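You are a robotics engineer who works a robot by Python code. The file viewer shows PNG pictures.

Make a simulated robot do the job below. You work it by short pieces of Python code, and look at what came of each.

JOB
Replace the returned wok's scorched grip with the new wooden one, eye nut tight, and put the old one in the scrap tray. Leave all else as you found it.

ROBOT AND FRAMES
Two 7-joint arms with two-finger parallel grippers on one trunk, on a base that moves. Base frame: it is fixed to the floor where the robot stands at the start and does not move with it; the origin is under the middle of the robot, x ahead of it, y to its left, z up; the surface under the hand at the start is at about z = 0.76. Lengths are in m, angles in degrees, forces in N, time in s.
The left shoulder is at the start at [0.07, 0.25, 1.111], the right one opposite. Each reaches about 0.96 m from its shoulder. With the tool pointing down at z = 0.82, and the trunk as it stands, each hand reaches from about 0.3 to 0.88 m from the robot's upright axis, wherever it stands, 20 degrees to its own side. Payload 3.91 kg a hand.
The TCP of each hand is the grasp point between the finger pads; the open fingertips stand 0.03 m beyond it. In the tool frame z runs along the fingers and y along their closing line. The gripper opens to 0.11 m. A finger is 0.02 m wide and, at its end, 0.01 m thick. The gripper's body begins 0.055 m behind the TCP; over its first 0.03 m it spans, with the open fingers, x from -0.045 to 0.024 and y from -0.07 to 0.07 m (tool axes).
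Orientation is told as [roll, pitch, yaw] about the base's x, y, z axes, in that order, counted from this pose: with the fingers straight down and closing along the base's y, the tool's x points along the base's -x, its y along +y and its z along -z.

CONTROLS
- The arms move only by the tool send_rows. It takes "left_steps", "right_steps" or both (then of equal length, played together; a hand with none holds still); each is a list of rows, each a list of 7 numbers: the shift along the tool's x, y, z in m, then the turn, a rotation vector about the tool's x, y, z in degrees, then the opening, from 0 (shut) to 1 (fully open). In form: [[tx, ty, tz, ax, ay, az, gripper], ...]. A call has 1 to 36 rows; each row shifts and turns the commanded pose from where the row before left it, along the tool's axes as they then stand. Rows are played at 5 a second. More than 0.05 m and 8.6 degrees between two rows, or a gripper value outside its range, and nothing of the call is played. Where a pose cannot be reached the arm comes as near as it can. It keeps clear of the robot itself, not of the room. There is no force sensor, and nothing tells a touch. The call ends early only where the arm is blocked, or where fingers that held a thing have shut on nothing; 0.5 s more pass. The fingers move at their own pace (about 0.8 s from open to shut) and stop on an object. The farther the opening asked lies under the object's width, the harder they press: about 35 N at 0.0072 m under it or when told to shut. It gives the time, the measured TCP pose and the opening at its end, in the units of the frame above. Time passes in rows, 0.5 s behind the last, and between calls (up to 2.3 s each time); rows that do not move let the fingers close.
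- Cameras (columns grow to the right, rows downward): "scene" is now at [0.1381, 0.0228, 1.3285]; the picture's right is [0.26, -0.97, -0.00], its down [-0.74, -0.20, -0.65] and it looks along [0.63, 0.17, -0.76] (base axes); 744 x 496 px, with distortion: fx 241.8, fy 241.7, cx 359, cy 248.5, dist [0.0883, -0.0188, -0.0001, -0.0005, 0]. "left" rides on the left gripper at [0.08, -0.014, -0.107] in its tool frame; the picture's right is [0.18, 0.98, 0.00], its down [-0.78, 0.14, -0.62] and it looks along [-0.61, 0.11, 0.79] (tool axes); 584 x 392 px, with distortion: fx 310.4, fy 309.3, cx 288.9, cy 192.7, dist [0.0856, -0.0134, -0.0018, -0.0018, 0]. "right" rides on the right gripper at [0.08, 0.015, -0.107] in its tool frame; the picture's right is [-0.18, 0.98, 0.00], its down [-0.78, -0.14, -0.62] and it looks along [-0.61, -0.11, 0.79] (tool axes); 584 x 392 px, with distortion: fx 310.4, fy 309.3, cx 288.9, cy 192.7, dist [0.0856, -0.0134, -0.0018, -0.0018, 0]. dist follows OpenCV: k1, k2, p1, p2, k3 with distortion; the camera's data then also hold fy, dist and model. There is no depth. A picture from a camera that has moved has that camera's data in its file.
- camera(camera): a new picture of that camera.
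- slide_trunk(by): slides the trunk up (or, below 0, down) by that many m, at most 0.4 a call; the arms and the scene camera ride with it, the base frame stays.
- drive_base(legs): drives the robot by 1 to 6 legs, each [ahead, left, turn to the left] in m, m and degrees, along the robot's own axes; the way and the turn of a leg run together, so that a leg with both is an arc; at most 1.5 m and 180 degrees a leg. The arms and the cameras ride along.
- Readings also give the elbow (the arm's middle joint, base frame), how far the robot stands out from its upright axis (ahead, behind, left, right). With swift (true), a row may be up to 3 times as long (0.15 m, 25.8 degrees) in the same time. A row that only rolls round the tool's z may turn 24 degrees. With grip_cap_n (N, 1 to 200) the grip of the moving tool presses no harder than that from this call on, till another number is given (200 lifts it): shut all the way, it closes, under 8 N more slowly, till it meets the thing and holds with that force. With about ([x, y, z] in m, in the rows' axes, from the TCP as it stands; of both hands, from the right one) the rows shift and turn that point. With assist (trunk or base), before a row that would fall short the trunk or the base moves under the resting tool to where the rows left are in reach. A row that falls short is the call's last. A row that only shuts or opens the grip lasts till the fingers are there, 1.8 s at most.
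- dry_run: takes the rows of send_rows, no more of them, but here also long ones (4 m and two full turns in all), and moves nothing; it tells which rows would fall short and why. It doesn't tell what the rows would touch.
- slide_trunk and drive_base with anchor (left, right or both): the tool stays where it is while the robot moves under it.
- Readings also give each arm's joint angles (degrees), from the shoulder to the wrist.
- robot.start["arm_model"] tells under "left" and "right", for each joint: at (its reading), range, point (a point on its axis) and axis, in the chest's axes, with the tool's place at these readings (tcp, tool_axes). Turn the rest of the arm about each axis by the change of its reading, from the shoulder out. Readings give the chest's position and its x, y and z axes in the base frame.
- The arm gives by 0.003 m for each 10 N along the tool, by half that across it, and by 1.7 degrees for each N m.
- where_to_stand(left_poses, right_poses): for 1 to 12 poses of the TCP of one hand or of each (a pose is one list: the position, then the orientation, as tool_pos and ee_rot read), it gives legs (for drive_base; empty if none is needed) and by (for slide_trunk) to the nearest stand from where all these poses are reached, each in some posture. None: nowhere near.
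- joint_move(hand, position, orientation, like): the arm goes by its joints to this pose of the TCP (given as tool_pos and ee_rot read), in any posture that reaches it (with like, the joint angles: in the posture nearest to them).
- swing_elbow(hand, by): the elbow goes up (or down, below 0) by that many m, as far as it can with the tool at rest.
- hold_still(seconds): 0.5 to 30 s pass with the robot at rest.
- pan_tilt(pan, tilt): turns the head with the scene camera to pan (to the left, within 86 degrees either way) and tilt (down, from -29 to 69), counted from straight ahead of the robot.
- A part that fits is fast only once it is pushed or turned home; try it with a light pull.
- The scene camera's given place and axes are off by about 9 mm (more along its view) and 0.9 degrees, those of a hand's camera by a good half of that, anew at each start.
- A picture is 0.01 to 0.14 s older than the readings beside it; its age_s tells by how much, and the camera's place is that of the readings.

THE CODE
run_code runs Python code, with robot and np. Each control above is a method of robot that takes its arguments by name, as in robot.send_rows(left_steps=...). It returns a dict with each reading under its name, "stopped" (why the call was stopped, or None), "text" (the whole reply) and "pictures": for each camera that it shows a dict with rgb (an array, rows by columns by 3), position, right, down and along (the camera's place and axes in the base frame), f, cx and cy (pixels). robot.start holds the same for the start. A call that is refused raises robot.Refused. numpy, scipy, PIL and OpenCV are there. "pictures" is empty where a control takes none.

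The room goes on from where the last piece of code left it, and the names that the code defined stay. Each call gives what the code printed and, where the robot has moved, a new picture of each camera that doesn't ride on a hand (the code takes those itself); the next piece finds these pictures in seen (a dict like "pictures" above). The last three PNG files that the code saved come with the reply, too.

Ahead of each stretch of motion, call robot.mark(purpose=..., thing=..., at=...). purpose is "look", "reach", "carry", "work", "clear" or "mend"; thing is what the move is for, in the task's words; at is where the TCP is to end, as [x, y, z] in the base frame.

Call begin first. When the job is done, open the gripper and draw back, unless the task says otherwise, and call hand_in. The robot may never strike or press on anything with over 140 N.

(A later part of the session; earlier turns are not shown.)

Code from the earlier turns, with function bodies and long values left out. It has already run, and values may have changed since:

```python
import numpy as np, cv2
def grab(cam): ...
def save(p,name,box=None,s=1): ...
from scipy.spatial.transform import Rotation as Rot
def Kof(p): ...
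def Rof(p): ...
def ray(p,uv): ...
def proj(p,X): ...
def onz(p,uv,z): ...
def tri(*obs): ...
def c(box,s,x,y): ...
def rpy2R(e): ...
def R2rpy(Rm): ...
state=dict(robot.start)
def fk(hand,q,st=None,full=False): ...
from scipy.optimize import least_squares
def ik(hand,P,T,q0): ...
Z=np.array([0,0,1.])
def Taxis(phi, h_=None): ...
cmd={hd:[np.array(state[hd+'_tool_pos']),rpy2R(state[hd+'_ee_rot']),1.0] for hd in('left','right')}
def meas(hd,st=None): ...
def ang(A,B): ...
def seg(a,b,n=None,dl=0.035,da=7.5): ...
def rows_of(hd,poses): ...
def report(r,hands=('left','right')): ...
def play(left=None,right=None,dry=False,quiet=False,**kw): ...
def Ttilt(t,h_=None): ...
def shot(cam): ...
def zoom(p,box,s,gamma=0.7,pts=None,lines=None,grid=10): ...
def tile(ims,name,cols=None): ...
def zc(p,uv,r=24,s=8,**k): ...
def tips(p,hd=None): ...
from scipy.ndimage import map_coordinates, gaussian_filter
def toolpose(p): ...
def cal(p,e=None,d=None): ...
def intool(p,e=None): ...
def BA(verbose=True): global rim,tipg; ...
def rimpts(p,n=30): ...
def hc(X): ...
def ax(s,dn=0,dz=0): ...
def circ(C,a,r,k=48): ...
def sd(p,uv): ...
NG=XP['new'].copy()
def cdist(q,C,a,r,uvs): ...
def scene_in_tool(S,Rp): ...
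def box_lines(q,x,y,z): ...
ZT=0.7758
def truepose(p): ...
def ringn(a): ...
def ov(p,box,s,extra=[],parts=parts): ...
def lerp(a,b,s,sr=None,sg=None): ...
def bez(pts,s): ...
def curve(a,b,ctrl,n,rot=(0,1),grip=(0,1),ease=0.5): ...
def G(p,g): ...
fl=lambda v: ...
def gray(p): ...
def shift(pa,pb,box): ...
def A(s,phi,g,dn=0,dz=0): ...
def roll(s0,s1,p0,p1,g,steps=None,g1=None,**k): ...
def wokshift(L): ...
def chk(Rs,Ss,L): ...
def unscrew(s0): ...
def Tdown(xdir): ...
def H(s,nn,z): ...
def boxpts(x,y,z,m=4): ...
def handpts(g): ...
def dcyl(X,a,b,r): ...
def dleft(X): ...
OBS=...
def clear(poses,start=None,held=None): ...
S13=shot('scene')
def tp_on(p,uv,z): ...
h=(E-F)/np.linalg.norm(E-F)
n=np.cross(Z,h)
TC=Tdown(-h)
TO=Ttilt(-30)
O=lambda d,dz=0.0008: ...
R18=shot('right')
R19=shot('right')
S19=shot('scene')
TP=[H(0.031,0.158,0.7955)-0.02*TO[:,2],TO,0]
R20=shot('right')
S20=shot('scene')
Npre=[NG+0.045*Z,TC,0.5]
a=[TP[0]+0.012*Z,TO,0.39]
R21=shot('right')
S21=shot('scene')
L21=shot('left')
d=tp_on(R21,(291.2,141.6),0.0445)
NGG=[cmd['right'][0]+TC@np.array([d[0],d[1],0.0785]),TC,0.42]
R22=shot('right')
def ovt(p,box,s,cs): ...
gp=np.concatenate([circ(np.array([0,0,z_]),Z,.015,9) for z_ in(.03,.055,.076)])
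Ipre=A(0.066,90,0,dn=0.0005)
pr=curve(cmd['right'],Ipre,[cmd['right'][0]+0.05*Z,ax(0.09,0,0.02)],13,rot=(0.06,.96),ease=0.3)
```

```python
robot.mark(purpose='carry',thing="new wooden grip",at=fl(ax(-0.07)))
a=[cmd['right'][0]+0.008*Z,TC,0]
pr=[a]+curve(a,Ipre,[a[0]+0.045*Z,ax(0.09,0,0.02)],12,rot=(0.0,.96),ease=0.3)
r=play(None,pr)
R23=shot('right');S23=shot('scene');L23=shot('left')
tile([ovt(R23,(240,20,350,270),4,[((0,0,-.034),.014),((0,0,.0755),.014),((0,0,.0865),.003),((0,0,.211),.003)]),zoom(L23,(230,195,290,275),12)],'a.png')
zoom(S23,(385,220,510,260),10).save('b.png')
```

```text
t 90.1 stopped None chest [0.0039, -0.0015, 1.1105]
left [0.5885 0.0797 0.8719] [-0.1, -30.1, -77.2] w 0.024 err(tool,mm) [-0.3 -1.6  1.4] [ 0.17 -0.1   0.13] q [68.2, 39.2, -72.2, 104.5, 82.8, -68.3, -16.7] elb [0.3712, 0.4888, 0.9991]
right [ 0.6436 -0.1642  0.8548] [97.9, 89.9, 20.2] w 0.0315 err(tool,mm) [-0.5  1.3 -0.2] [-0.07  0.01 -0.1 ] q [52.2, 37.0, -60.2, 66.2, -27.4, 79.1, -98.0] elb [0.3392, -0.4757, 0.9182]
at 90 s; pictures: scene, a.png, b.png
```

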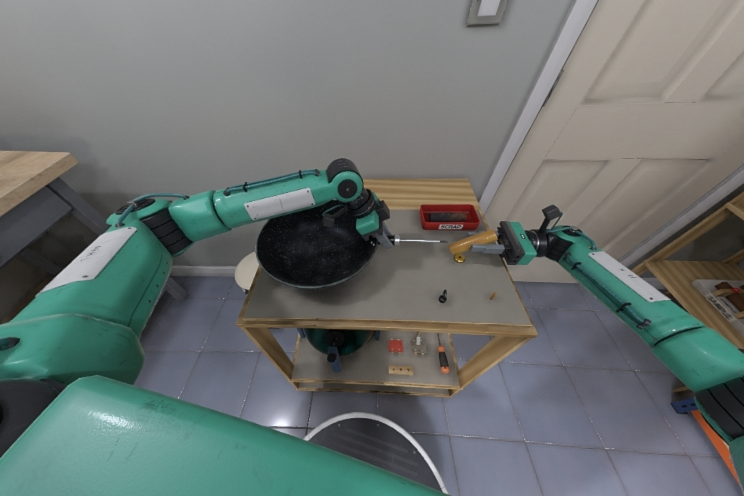

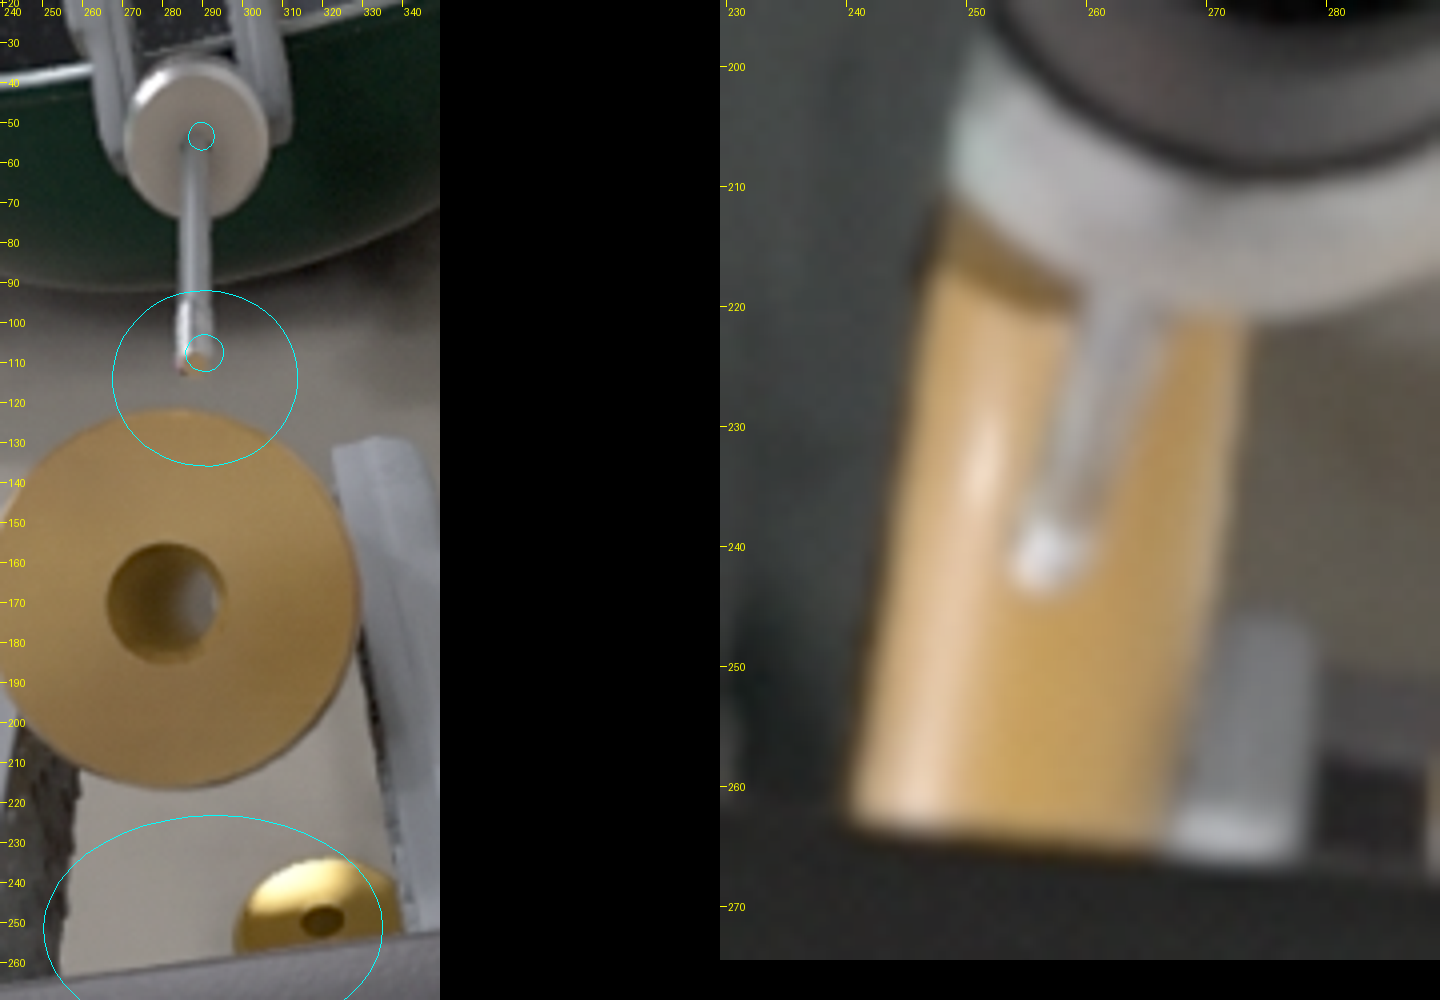

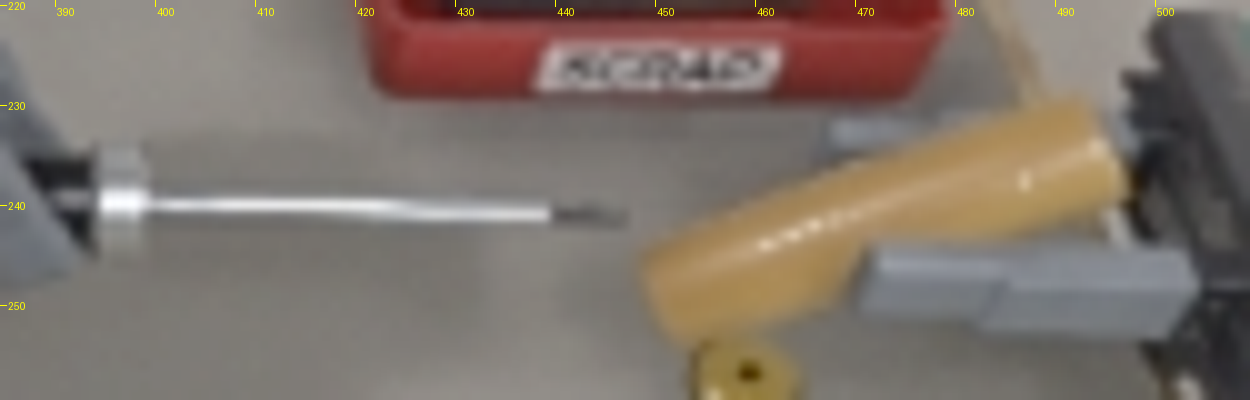

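```python
for nm,b in dict(label=(436,222,467,231),nut=(436,290,450,307),rimL=(252,235,264,262),rimF=(295,282,330,292),tablL=(232,315,260,335),tablR=(515,320,540,342),back=(285,172,305,190),shelf=(385,335,450,378),foot=(440,380,465,400),floor=(500,400,560,450),bin=(232,255,250,290),ferr=(392,232,404,248),door=(500,120,560,170)).items():print(nm,shift(S21,S23,b),shift(S13,S21,b))
wokshift(L21);wokshift(L23)
tile([zoom(p,(225,165,560,405),3,grid=20) for p in(S21,S23)],'a.png',1)
save(L23,'l.png',None,2);save(R23,'r.png',None,2)
```

```text
label [-0.69 -1.69] [-0.2  -0.35]
nut [ 0.25 -2.32] [-0.04 -0.01]
rimL [ 0.45 -0.35] [-0.01 -0.09]
rimF [ 0.15 -0.4 ] [ 0.21 -0.12]
tablL [-0.2  -0.12] [-0.01 -0.05]
tablR [0.63 0.41] [-0.24 -0.65]
back [ 0.23 -0.19] [ 0.02 -0.41]
shelf [ 0.03 -0.04] [-0.04 -0.09]
foot [ 0.07 -0.04] [ 0.   -0.02]
floor [0.36 0.06] [ 0.1 -0. ]
bin [-0.13 -0.04] [ 0.   -0.07]
ferr [ 0.28 -0.07] [ 0.14 -0.19]
door [ 0.09 -0.57] [-0.04 -0.  ]
wok in left cam [-0.66  0.1 ] [0.39 0.98] [-1.48 -0.27] tray [ 0.61 -0.43]
wok in left cam [-0.17  0.14] [1.28 0.91] [-1.8  -0.14] tray [ 7.75 -1.02]
at 90 s; pictures: a.png, l.png, r.png
```

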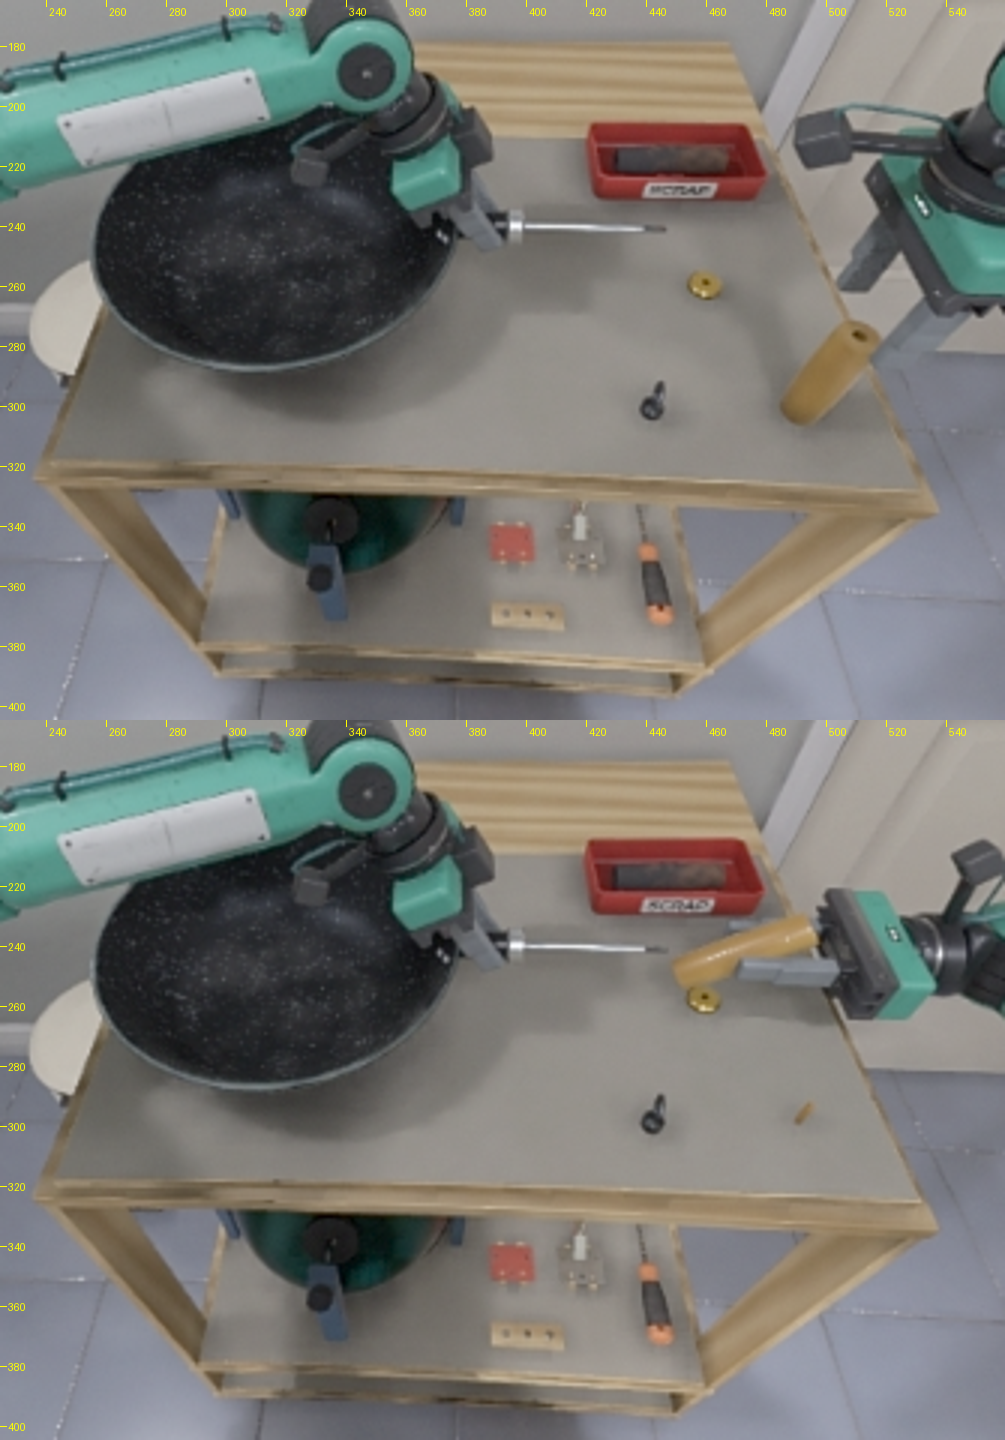

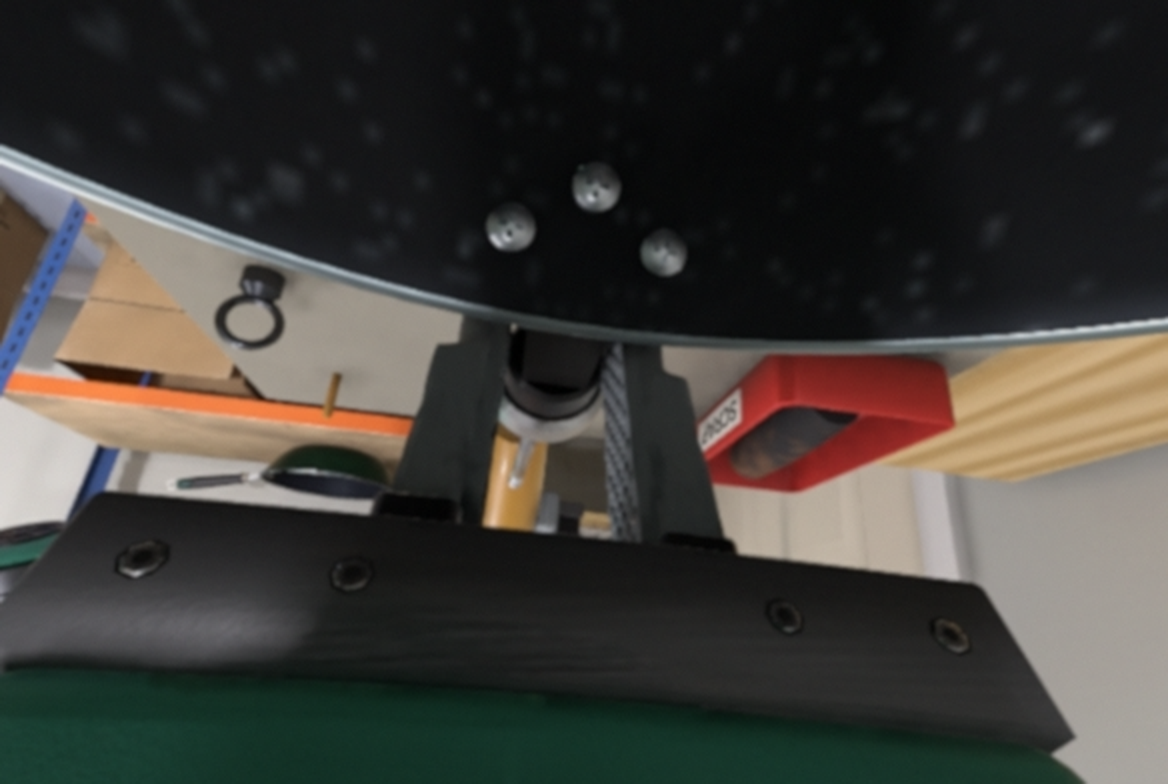

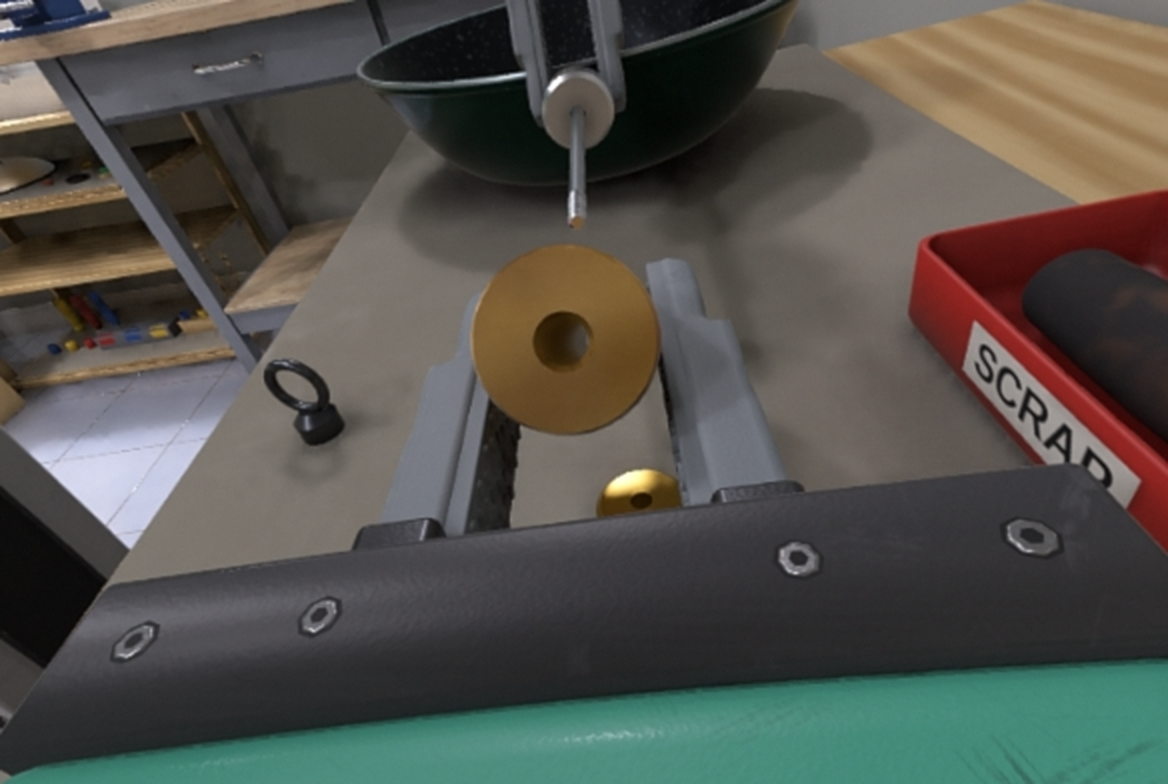

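```python
def edge_refine(p,uvs,nn,chan,w=4,sign=0):
    g=gaussian_filter(chan(p['rgb'].astype(float)),0.6);s=np.arange(-w,w+.01,.1);out=[]
    for ui,ni in zip(uvs,nn):
        pr_=map_coordinates(g,[ui[1]+s*ni[1],ui[0]+s*ni[0]],order=3);d=np.gradient(pr_);d=np.abs(d) if sign==0 else d*sign;i=d.argmax()
        if 2<i<len(s)-3:out.append(ui+s[i]*ni)
    return np.array(out)
def ringedge(p,c0,r0,chan,a0=0,a1=360,w=4,sign=0,k=40):
    a=np.radians(np.linspace(a0,a1,k));nn=np.c_[np.cos(a),np.sin(a)];return edge_refine(p,np.array(c0)+nn*r0,nn,chan,w,sign)
lum=lambda a:a.mean(2);rb=lambda a:a[:,:,0]-a[:,:,2]
eo=ringedge(R23,(282.5,169),47,rb,sign=-1);ei=ringedge(R23,(281,170),15,lambda a:a[:,:,0],60,300,3,1)
tile([zoom(R23,(228,115,338,225),7,pts=np.r_[eo,ei]),zoom(R23,(260,150,305,195),16,gamma=.6)],'a.png')
def axdir(a,b): v=np.array([np.tan(np.radians(a)),np.tan(np.radians(b)),1]);return v/np.linalg.norm(v)
qt=intool(R23)
r=least_squares(lambda v:np.r_[cdist(qt,v-1,axdir(-34,-2),.014,eo),cdist(qt,v-1,axdir(-34,-2),.00445,ei)],[1.03,1,0.975],diff_step=2e-4,loss='soft_l1');C0=r.x-1;print(C0,r.fun.std(),r.fun[-len(ei):].mean())
u=axdir(-34,-2);P,T=truepose(R23)
cs=[circ(P+T@(C0+t*u),T@u,r_) for t,r_ in((0,.014),(.055,.016),(.11,.014),(.11,.0044))]
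tile([ov(S23,(435,220,510,265),10,cs,[]),ov(L23,(230,195,290,275),8,cs,[(-.0205,.003)])],'b.png')
```

```text
[ 0.0283  0.0018 -0.0257] 0.7624983011615419 -0.2352227433139927
at 90 s; pictures: a.png, b.png
```

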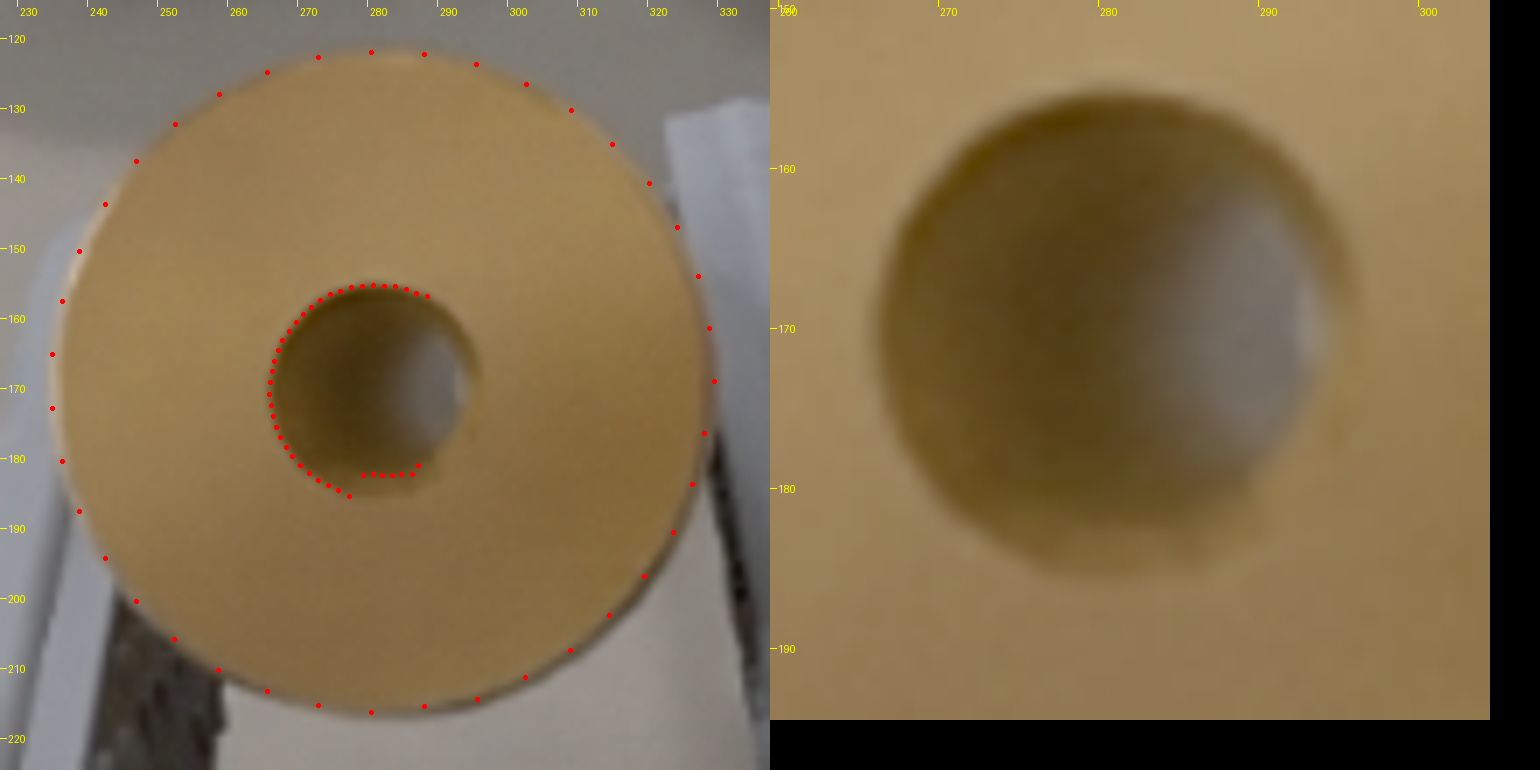

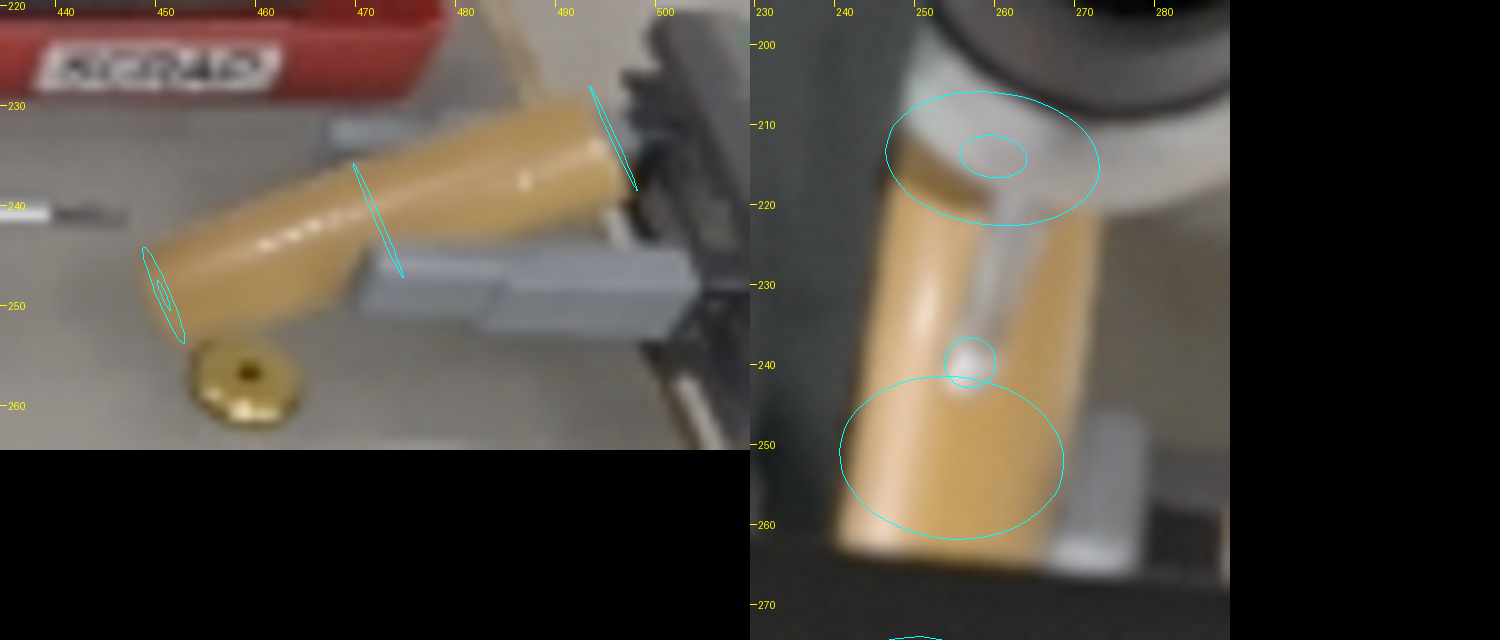

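```python
ug=axdir(-34,-2);Fe=C0+0.112*ug
def Qof(u):
    v=np.cross(Z,u);return Rot.from_rotvec(v/np.linalg.norm(v)*np.arccos(u[2])).as_matrix()
def GP(s,phi=-25,dn=0,dz=0,g=0):
    T=Taxis(phi)@Qof(ug).T;return [ax(s,dn,dz)-T@Fe,T,g]
# things on the board, anew
nutring,e1=tri((cal(R23),c((0,0),2,296,384)),(cal(L23),c((0,0),2,249,320)));print('nut ring',hc(nutring),e1)
capc,e2=tri((cal(R23),c((240,20),4,322,920)),(cal(S23),c((435,220),10,250,373)));print('cap',hc(capc),e2,hc(onz(cal(R23),c((240,20),4,322,920),ZT+.0075)))
peg,e3=tri((cal(L23),c((0,0),2,328,414)),(cal(S23),c((225,165),3,809,1107-720)));print('peg',hc(peg),e3)
OBS['nut']=lambda X:dcyl(X,np.r_[nutring[:2],ZT],np.r_[nutring[:2],ZT+.041],.0135)
OBS['cap']=lambda X:dcyl(X,np.r_[capc[:2],ZT],np.r_[capc[:2],ZT+.008],.0145)
OBS['peg']=lambda X:dcyl(X,np.r_[peg[:2],ZT],np.r_[peg[:2],ZT+.032],.004)
gp=np.concatenate([circ(Fe-t*ug,ug,.015,9) for t in(0,.03,.06,.11)]+[[Fe]])
a=cmd['right'];b=GP(-0.009);f0=a[0]+a[1]@Fe;f1=b[0]+b[1]@Fe;print(hc(f0),ang(a[1],b[1]))
pr=[]
for t in np.arange(1,16)/15:
    T=lerp(a,b,t)[1];pr.append([bez([f0,f1+0.012*h,f1+0.008*h+0.002*Z,f1],t)-T@Fe,T,0])
clear([G(p,.29) for p in pr],G(a,.29),held=gp);clear([GP(s,g=.4) for s in(-.05,-.1,-.146)],G(b,.29))
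r=play(None,pr+[GP(-.146)],dry=True)
```

```text
nut ring [-0.0358 -0.1277  0.7997] [0.0002, 0.0002]
cap [0.0364 0.0065 0.7836] [0.0003, 0.0003] [0.036  0.0067 0.7833]
peg [ 0.0844 -0.1183  0.8018] [0.0012, 0.0012]
[-0.0011 -0.0009  0.821 ] 118.16899506515374
{('table', 'body'): (0.0307, 8), ('table', 'wrist'): (0.0245, 0), ('table', 'held'): (0.0348, 0), ('handle', 'held'): (0.0115, 14), ('cap', 'held'): (0.0308, 0)} max step 0.005 7.9
{('handle', 'fing'): (0.0181, 2), ('handle', 'body'): (0.0197, 2), ('nut', 'body'): (0.0345, 2)} max step 0.05 0.0
every row is in reach
at 90 s; pictures: scene
```

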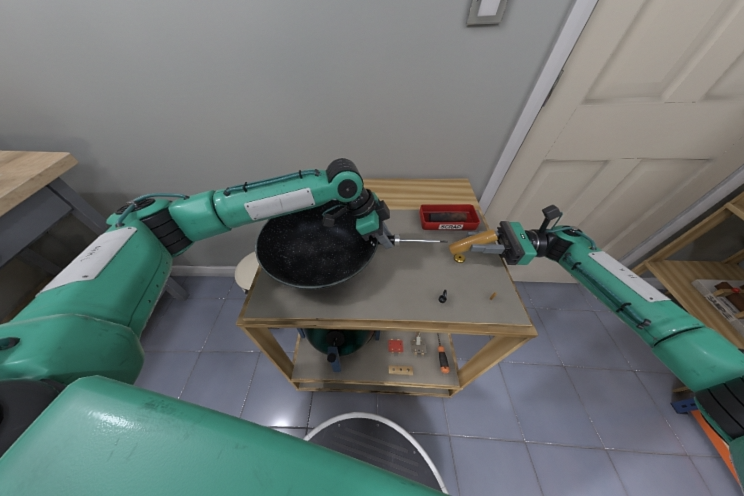

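```python
robot.mark(purpose='mend',thing="new wooden grip",at=fl(b[0]))
r=play(None,pr)
R24=shot('right');S24=shot('scene');L24=shot('left')
print('in hand',shift(R23,R24,(255,140,310,200)))
def gcs(R_):
    P,T=truepose(R_);return [circ(P+T@(Fe-t*ug),T@ug,r_) for t,r_ in((.11,.014),(.055,.016),(0,.014),(0,.0044))]
tile([zoom(L24,(230,215,285,270),12),ov(L24,(230,215,285,270),12,gcs(R24)[2:],[(-.0205,.003)])],'a.png')
tile([ov(S24,(385,220,515,260),10,gcs(R24),[(-.0205,.003)]),zoom(S24,(385,220,515,260),10),zoom(S19,(385,220,515,260),10)],'b.png',1)
save(R24,'r.png',None,2)
```

```text
t 93.6 stopped None chest [0.0037, -0.0015, 1.1102]
left [0.5885 0.0798 0.8719] [-0.1, -30.2, -77.2] w 0.024 err(tool,mm) [-0.2 -1.6  1.4] [ 0.17 -0.2   0.13] q [68.1, 39.2, -72.2, 104.4, 82.8, -68.3, -16.8] elb [0.3731, 0.4875, 0.9968]
right [ 0.6345 -0.1652  0.8599] [-73.8, -19.7, 156.0] w 0.0315 err(tool,mm) [ 0.1 -0.3  0.8] [-0.02 -0.03 -0.35] q [70.0, 54.8, -92.2, 95.6, -13.7, 27.4, 12.3] elb [0.3028, -0.5666, 1.0231]
in hand [-1.25 -0.18]
at 94 s; pictures: scene, a.png, b.png, r.png
```

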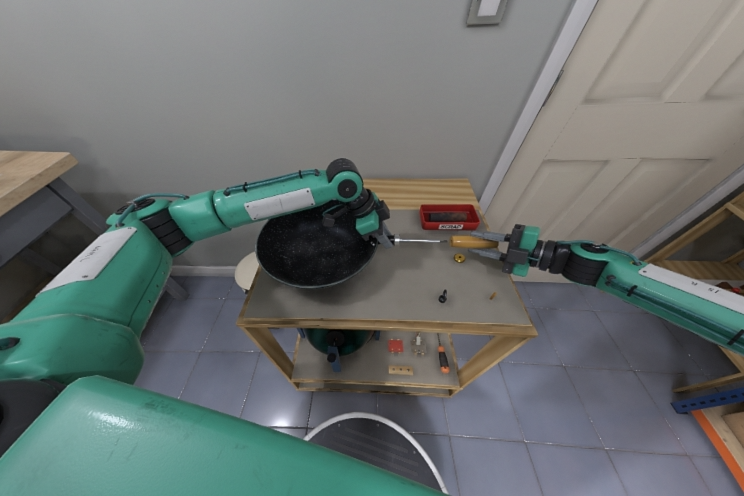

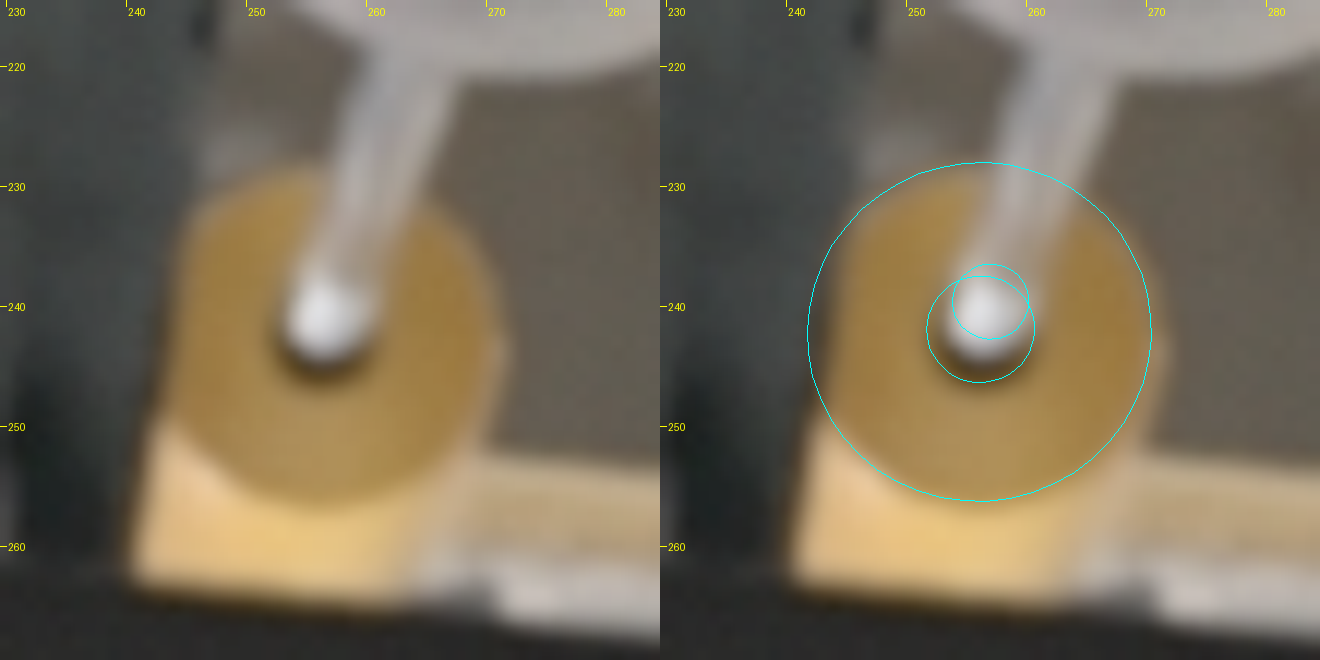

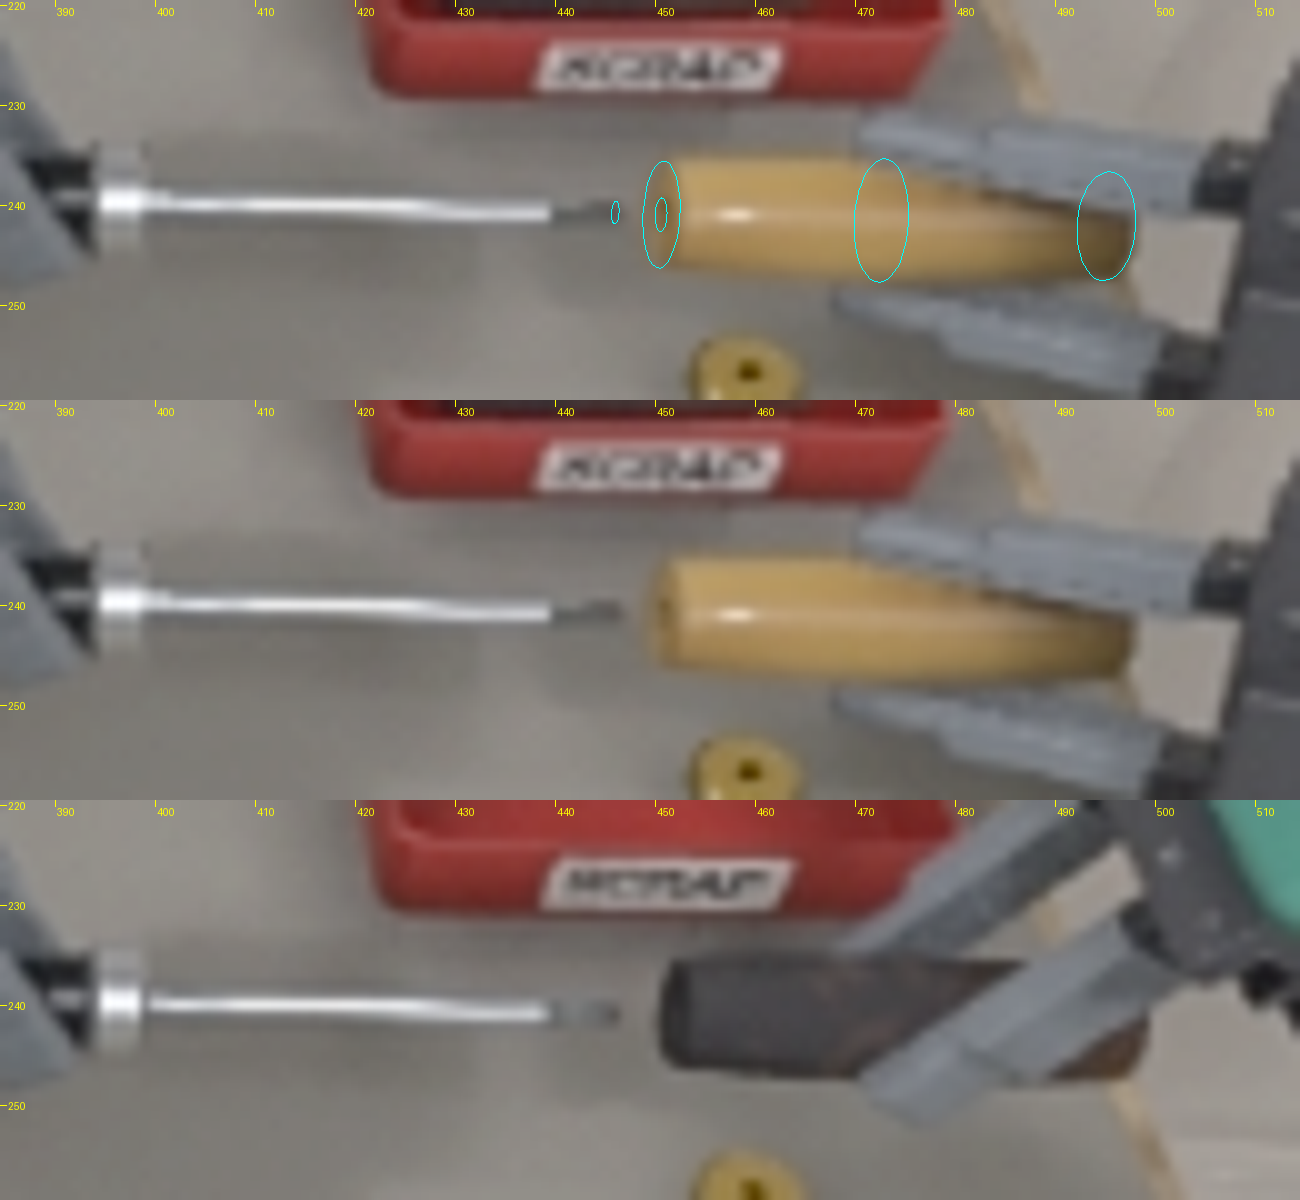

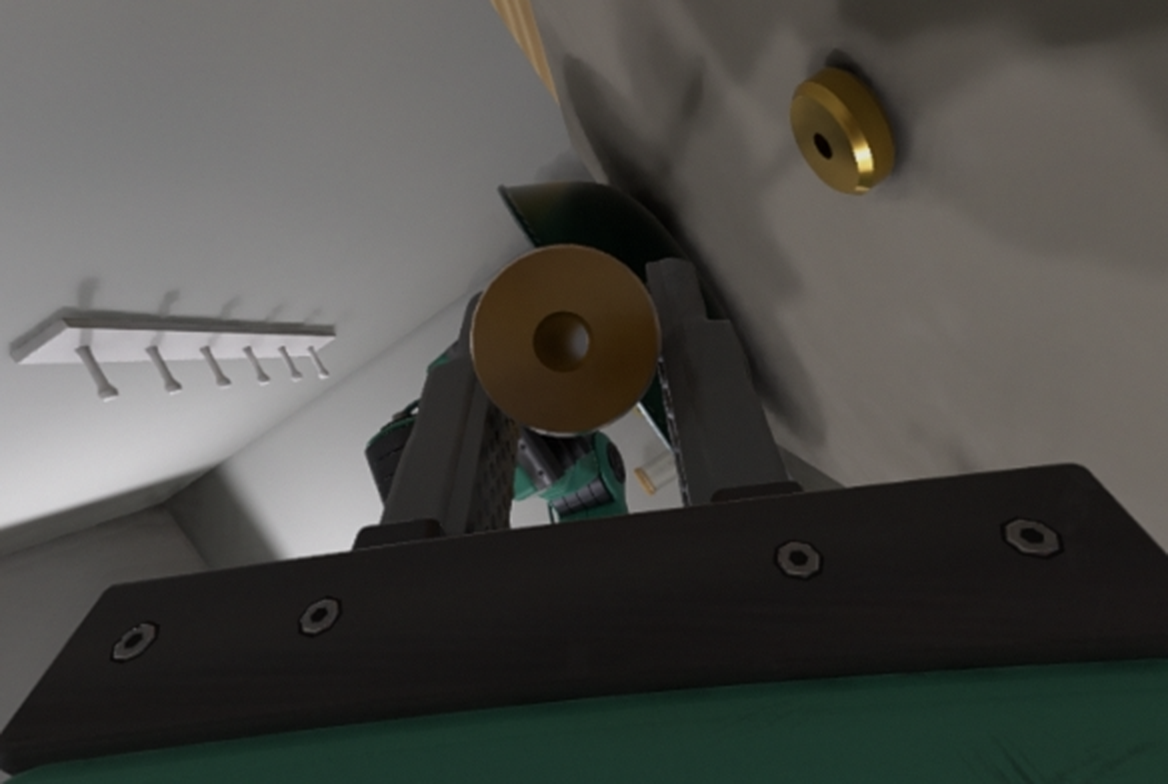

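```python
k=dict(dn=-0.0004,dz=0.0012)
robot.mark(purpose='work',thing="new wooden grip",at=fl(GP(-.145,**k)[0]))
r=play(None,[GP(s,**k) for s in(-0.013,-0.019,-0.025,-0.034)])
R25=shot('right');S25=shot('scene');L25=shot('left');wokshift(L25)
print('in hand',shift(R24,R25,(230,115,335,225)))
tile([zoom(L25,(230,215,285,270),12),zoom(R25,(228,115,338,225),6)],'a.png')
tile([ov(S25,(385,220,515,260),10,gcs(R25),[])],'b.png',1)
```

```text
t 95.0 stopped None chest [0.0043, 0.0002, 1.1099]
left [0.5887 0.0846 0.873 ] [-0.1, -29.9, -77.1] w 0.024 err(tool,mm) [ 3.2 -0.3 -1.9] [0.12 0.1  0.04] q [68.2, 39.4, -72.2, 104.5, 82.9, -68.6, -16.7] elb [0.3699, 0.4922, 0.9971]
right [ 0.6273 -0.1405  0.8606] [-73.6, -19.9, 155.9] w 0.0314 err(tool,mm) [-1.1  0.7  0.8] [-0.19  0.   -0.13] q [70.7, 53.2, -93.1, 97.6, -14.5, 23.6, 13.6] elb [0.3128, -0.5586, 1.0243]
wok in left cam [-0.18 -0.38] [1.89 0.21] [-0.82 -0.86] tray [4.57 1.03]
in hand [0.01 1.21]
at 95 s; pictures: scene, a.png, b.png
```

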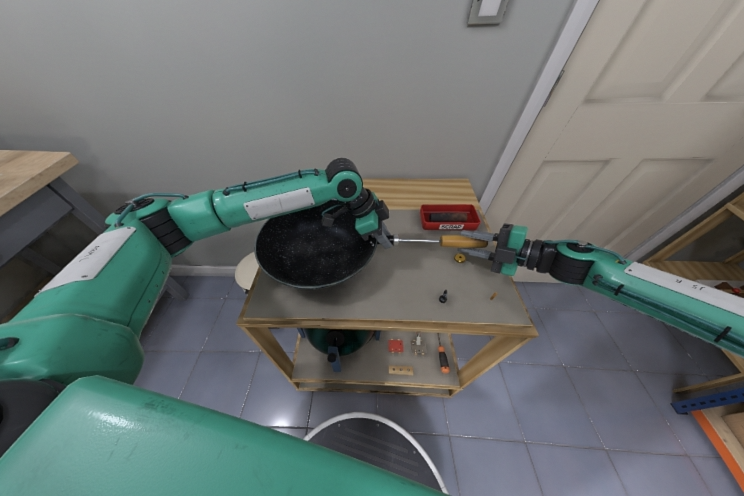

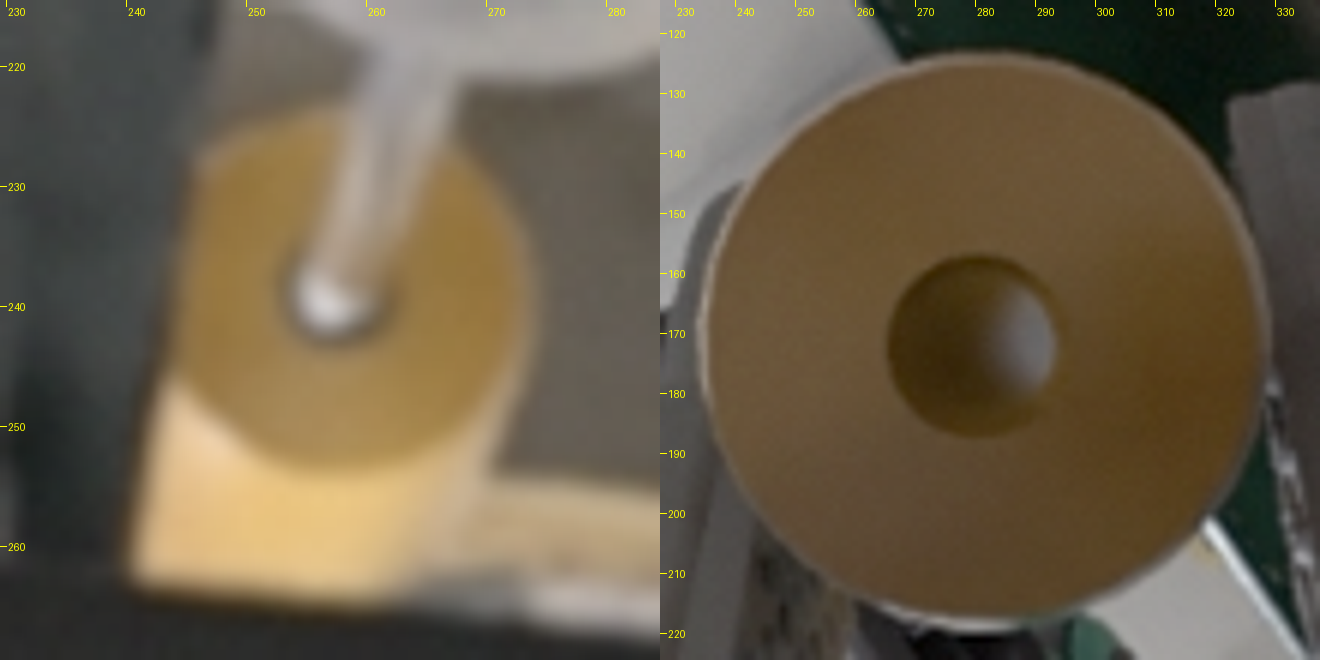

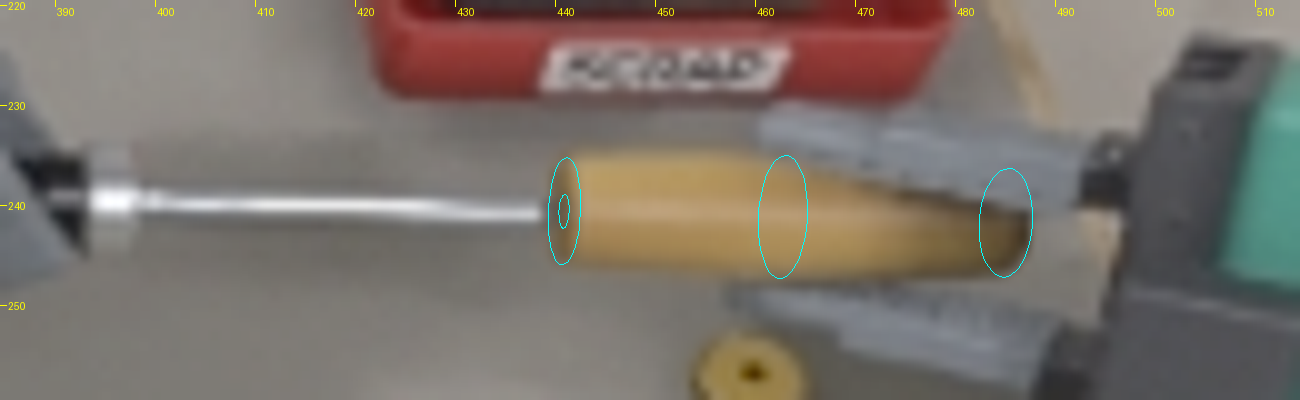

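```python
r=play(None,[GP(s,**k) for s in(-0.039,-0.046,-0.052)])
R26=shot('right');S26=shot('scene');L26=shot('left');wokshift(L26)
print('in hand',shift(R25,R26,(230,115,335,225)),'ferr',shift(S25,S26,(390,232,402,248)),'label',shift(S25,S26,(420,215,445,231)))
tile([zoom(L26,(230,215,285,270),12),zoom(R26,(228,115,338,225),6)],'a.png')
tile([ov(S26,(385,220,515,260),10,gcs(R26),[])],'b.png',1)
```

```text
t 96.0 stopped None chest [0.0045, -0.0, 1.1099]
left [0.5888 0.0842 0.873 ] [-0.1, -29.9, -77.1] w 0.024 err(tool,mm) [ 2.9 -0.3 -1.7] [0.12 0.1  0.04] q [68.2, 39.4, -72.2, 104.5, 82.9, -68.6, -16.7] elb [0.3729, 0.4851, 0.9954]
right [ 0.6246 -0.1218  0.8606] [-73.6, -19.8, 155.8] w 0.0314 err(tool,mm) [-0.5  0.1  2.2] [-0.16  0.12 -0.2 ] q [71.0, 51.9, -93.8, 98.8, -15.0, 21.0, 14.4] elb [0.3193, -0.5541, 1.0255]
wok in left cam [-0.34 -0.4 ] [1.67 0.28] [-1.5  -0.95] tray [4.81 0.89]
in hand [-0.43  0.4 ] ferr [-0.1 -0. ] label [-0.3  -0.02]
at 96 s; pictures: scene, a.png, b.png
```

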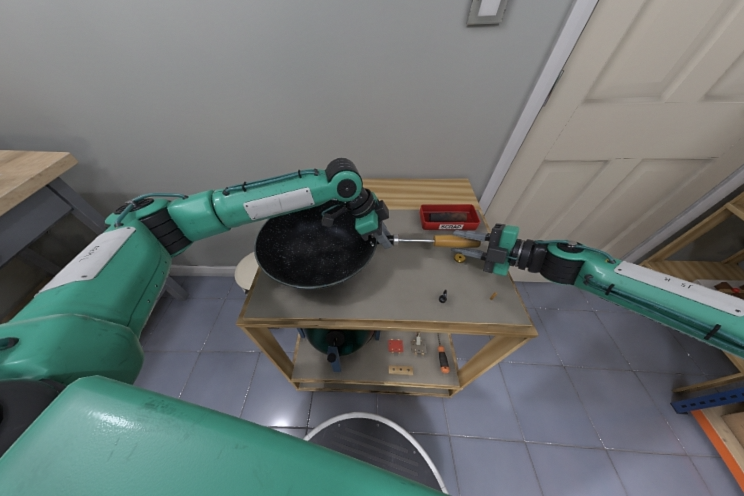

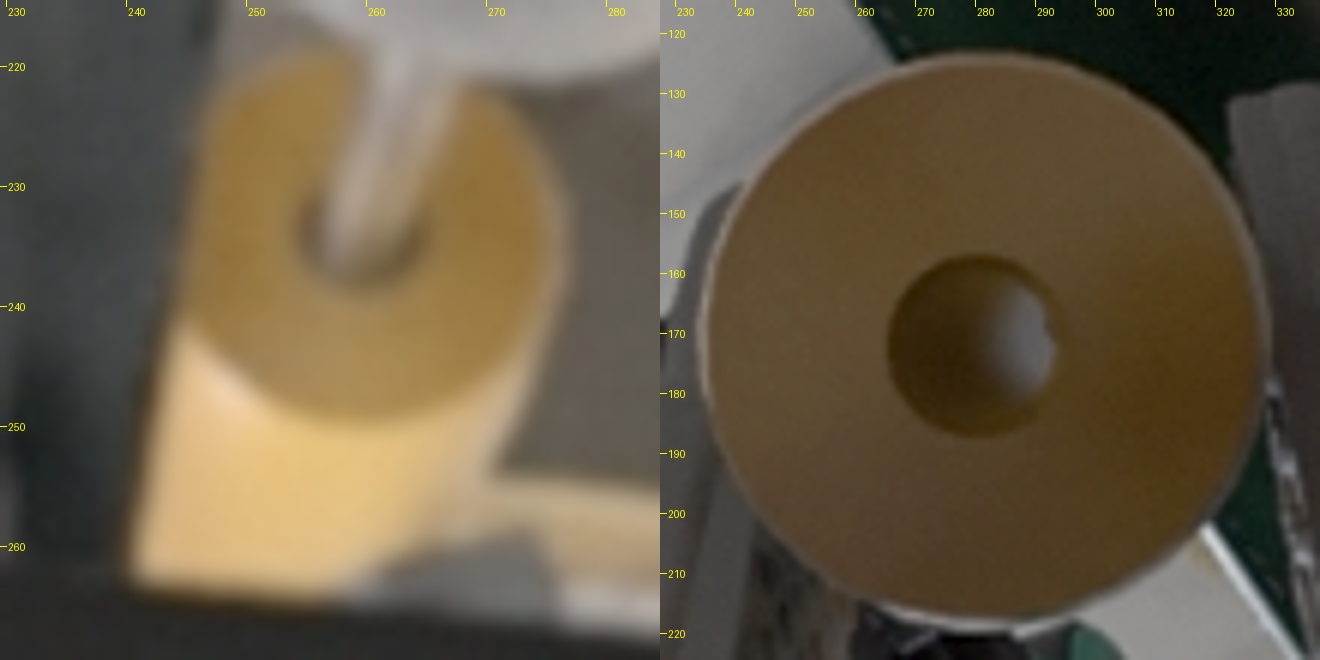

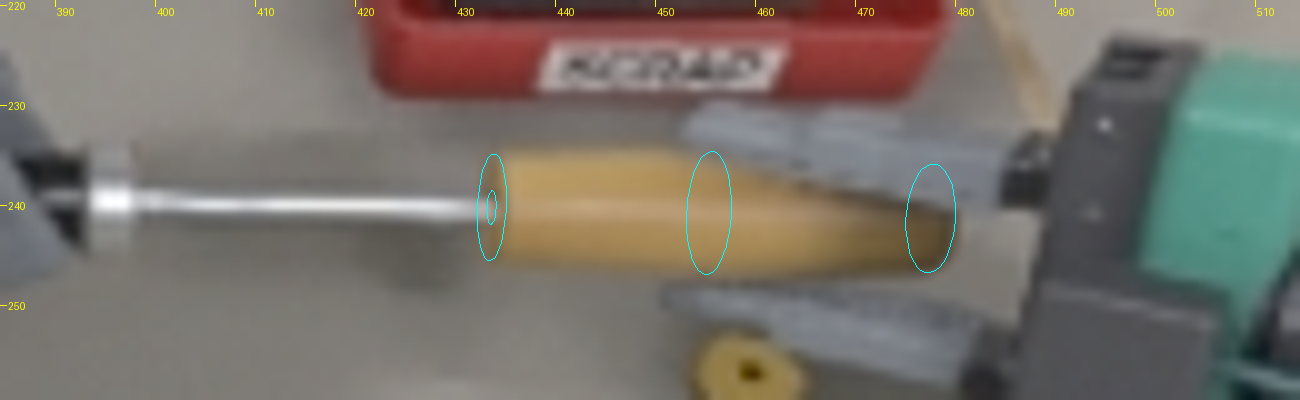

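```python
k=dict(dn=-0.0007,dz=0.0013)
r=play(None,[GP(s,**k) for s in(-0.062,-0.078,-0.095,-0.112,-0.127,-0.138,-0.144,-0.148)])
R27=shot('right');S27=shot('scene');L27=shot('left');wokshift(L27)
print('in hand',shift(R26,R27,(230,115,335,225)),'ferr',shift(S26,S27,(375,228,396,250)),'nut',shift(S26,S27,(440,380,465,400)))
tile([zoom(L27,(230,185,310,270),8),zoom(R27,(228,115,338,225),6)],'a.png')
tile([zoom(S27,(370,220,500,260),10)],'b.png',1)
```

```text
t 97.8 stopped None chest [0.0046, -0.0001, 1.11]
left [0.589  0.0842 0.8733] [-0.2, -30.0, -77.0] w 0.024 err(tool,mm) [ 2.7 -0.1 -1.9] [ 0.17 -0.   -0.05] q [68.2, 39.5, -72.2, 104.6, 82.9, -68.6, -16.7] elb [0.3694, 0.4889, 0.9944]
right [ 0.6052 -0.0301  0.8601] [-73.9, -19.9, 155.9] w 0.0314 err(tool,mm) [1.7 0.3 0.9] [ 0.11  0.   -0.13] q [72.4, 43.3, -96.8, 102.2, -16.1, 9.1, 17.0] elb [0.3602, -0.5135, 1.0165]
wok in left cam [-0.26 -0.41] [1.63 0.16] [-1.46 -0.92] tray [4.79 0.41]
in hand [-4.11  1.47] ferr [ 0.02 -0.07] nut [-0.02 -0.02]
at 98 s; pictures: scene, a.png, b.png
```

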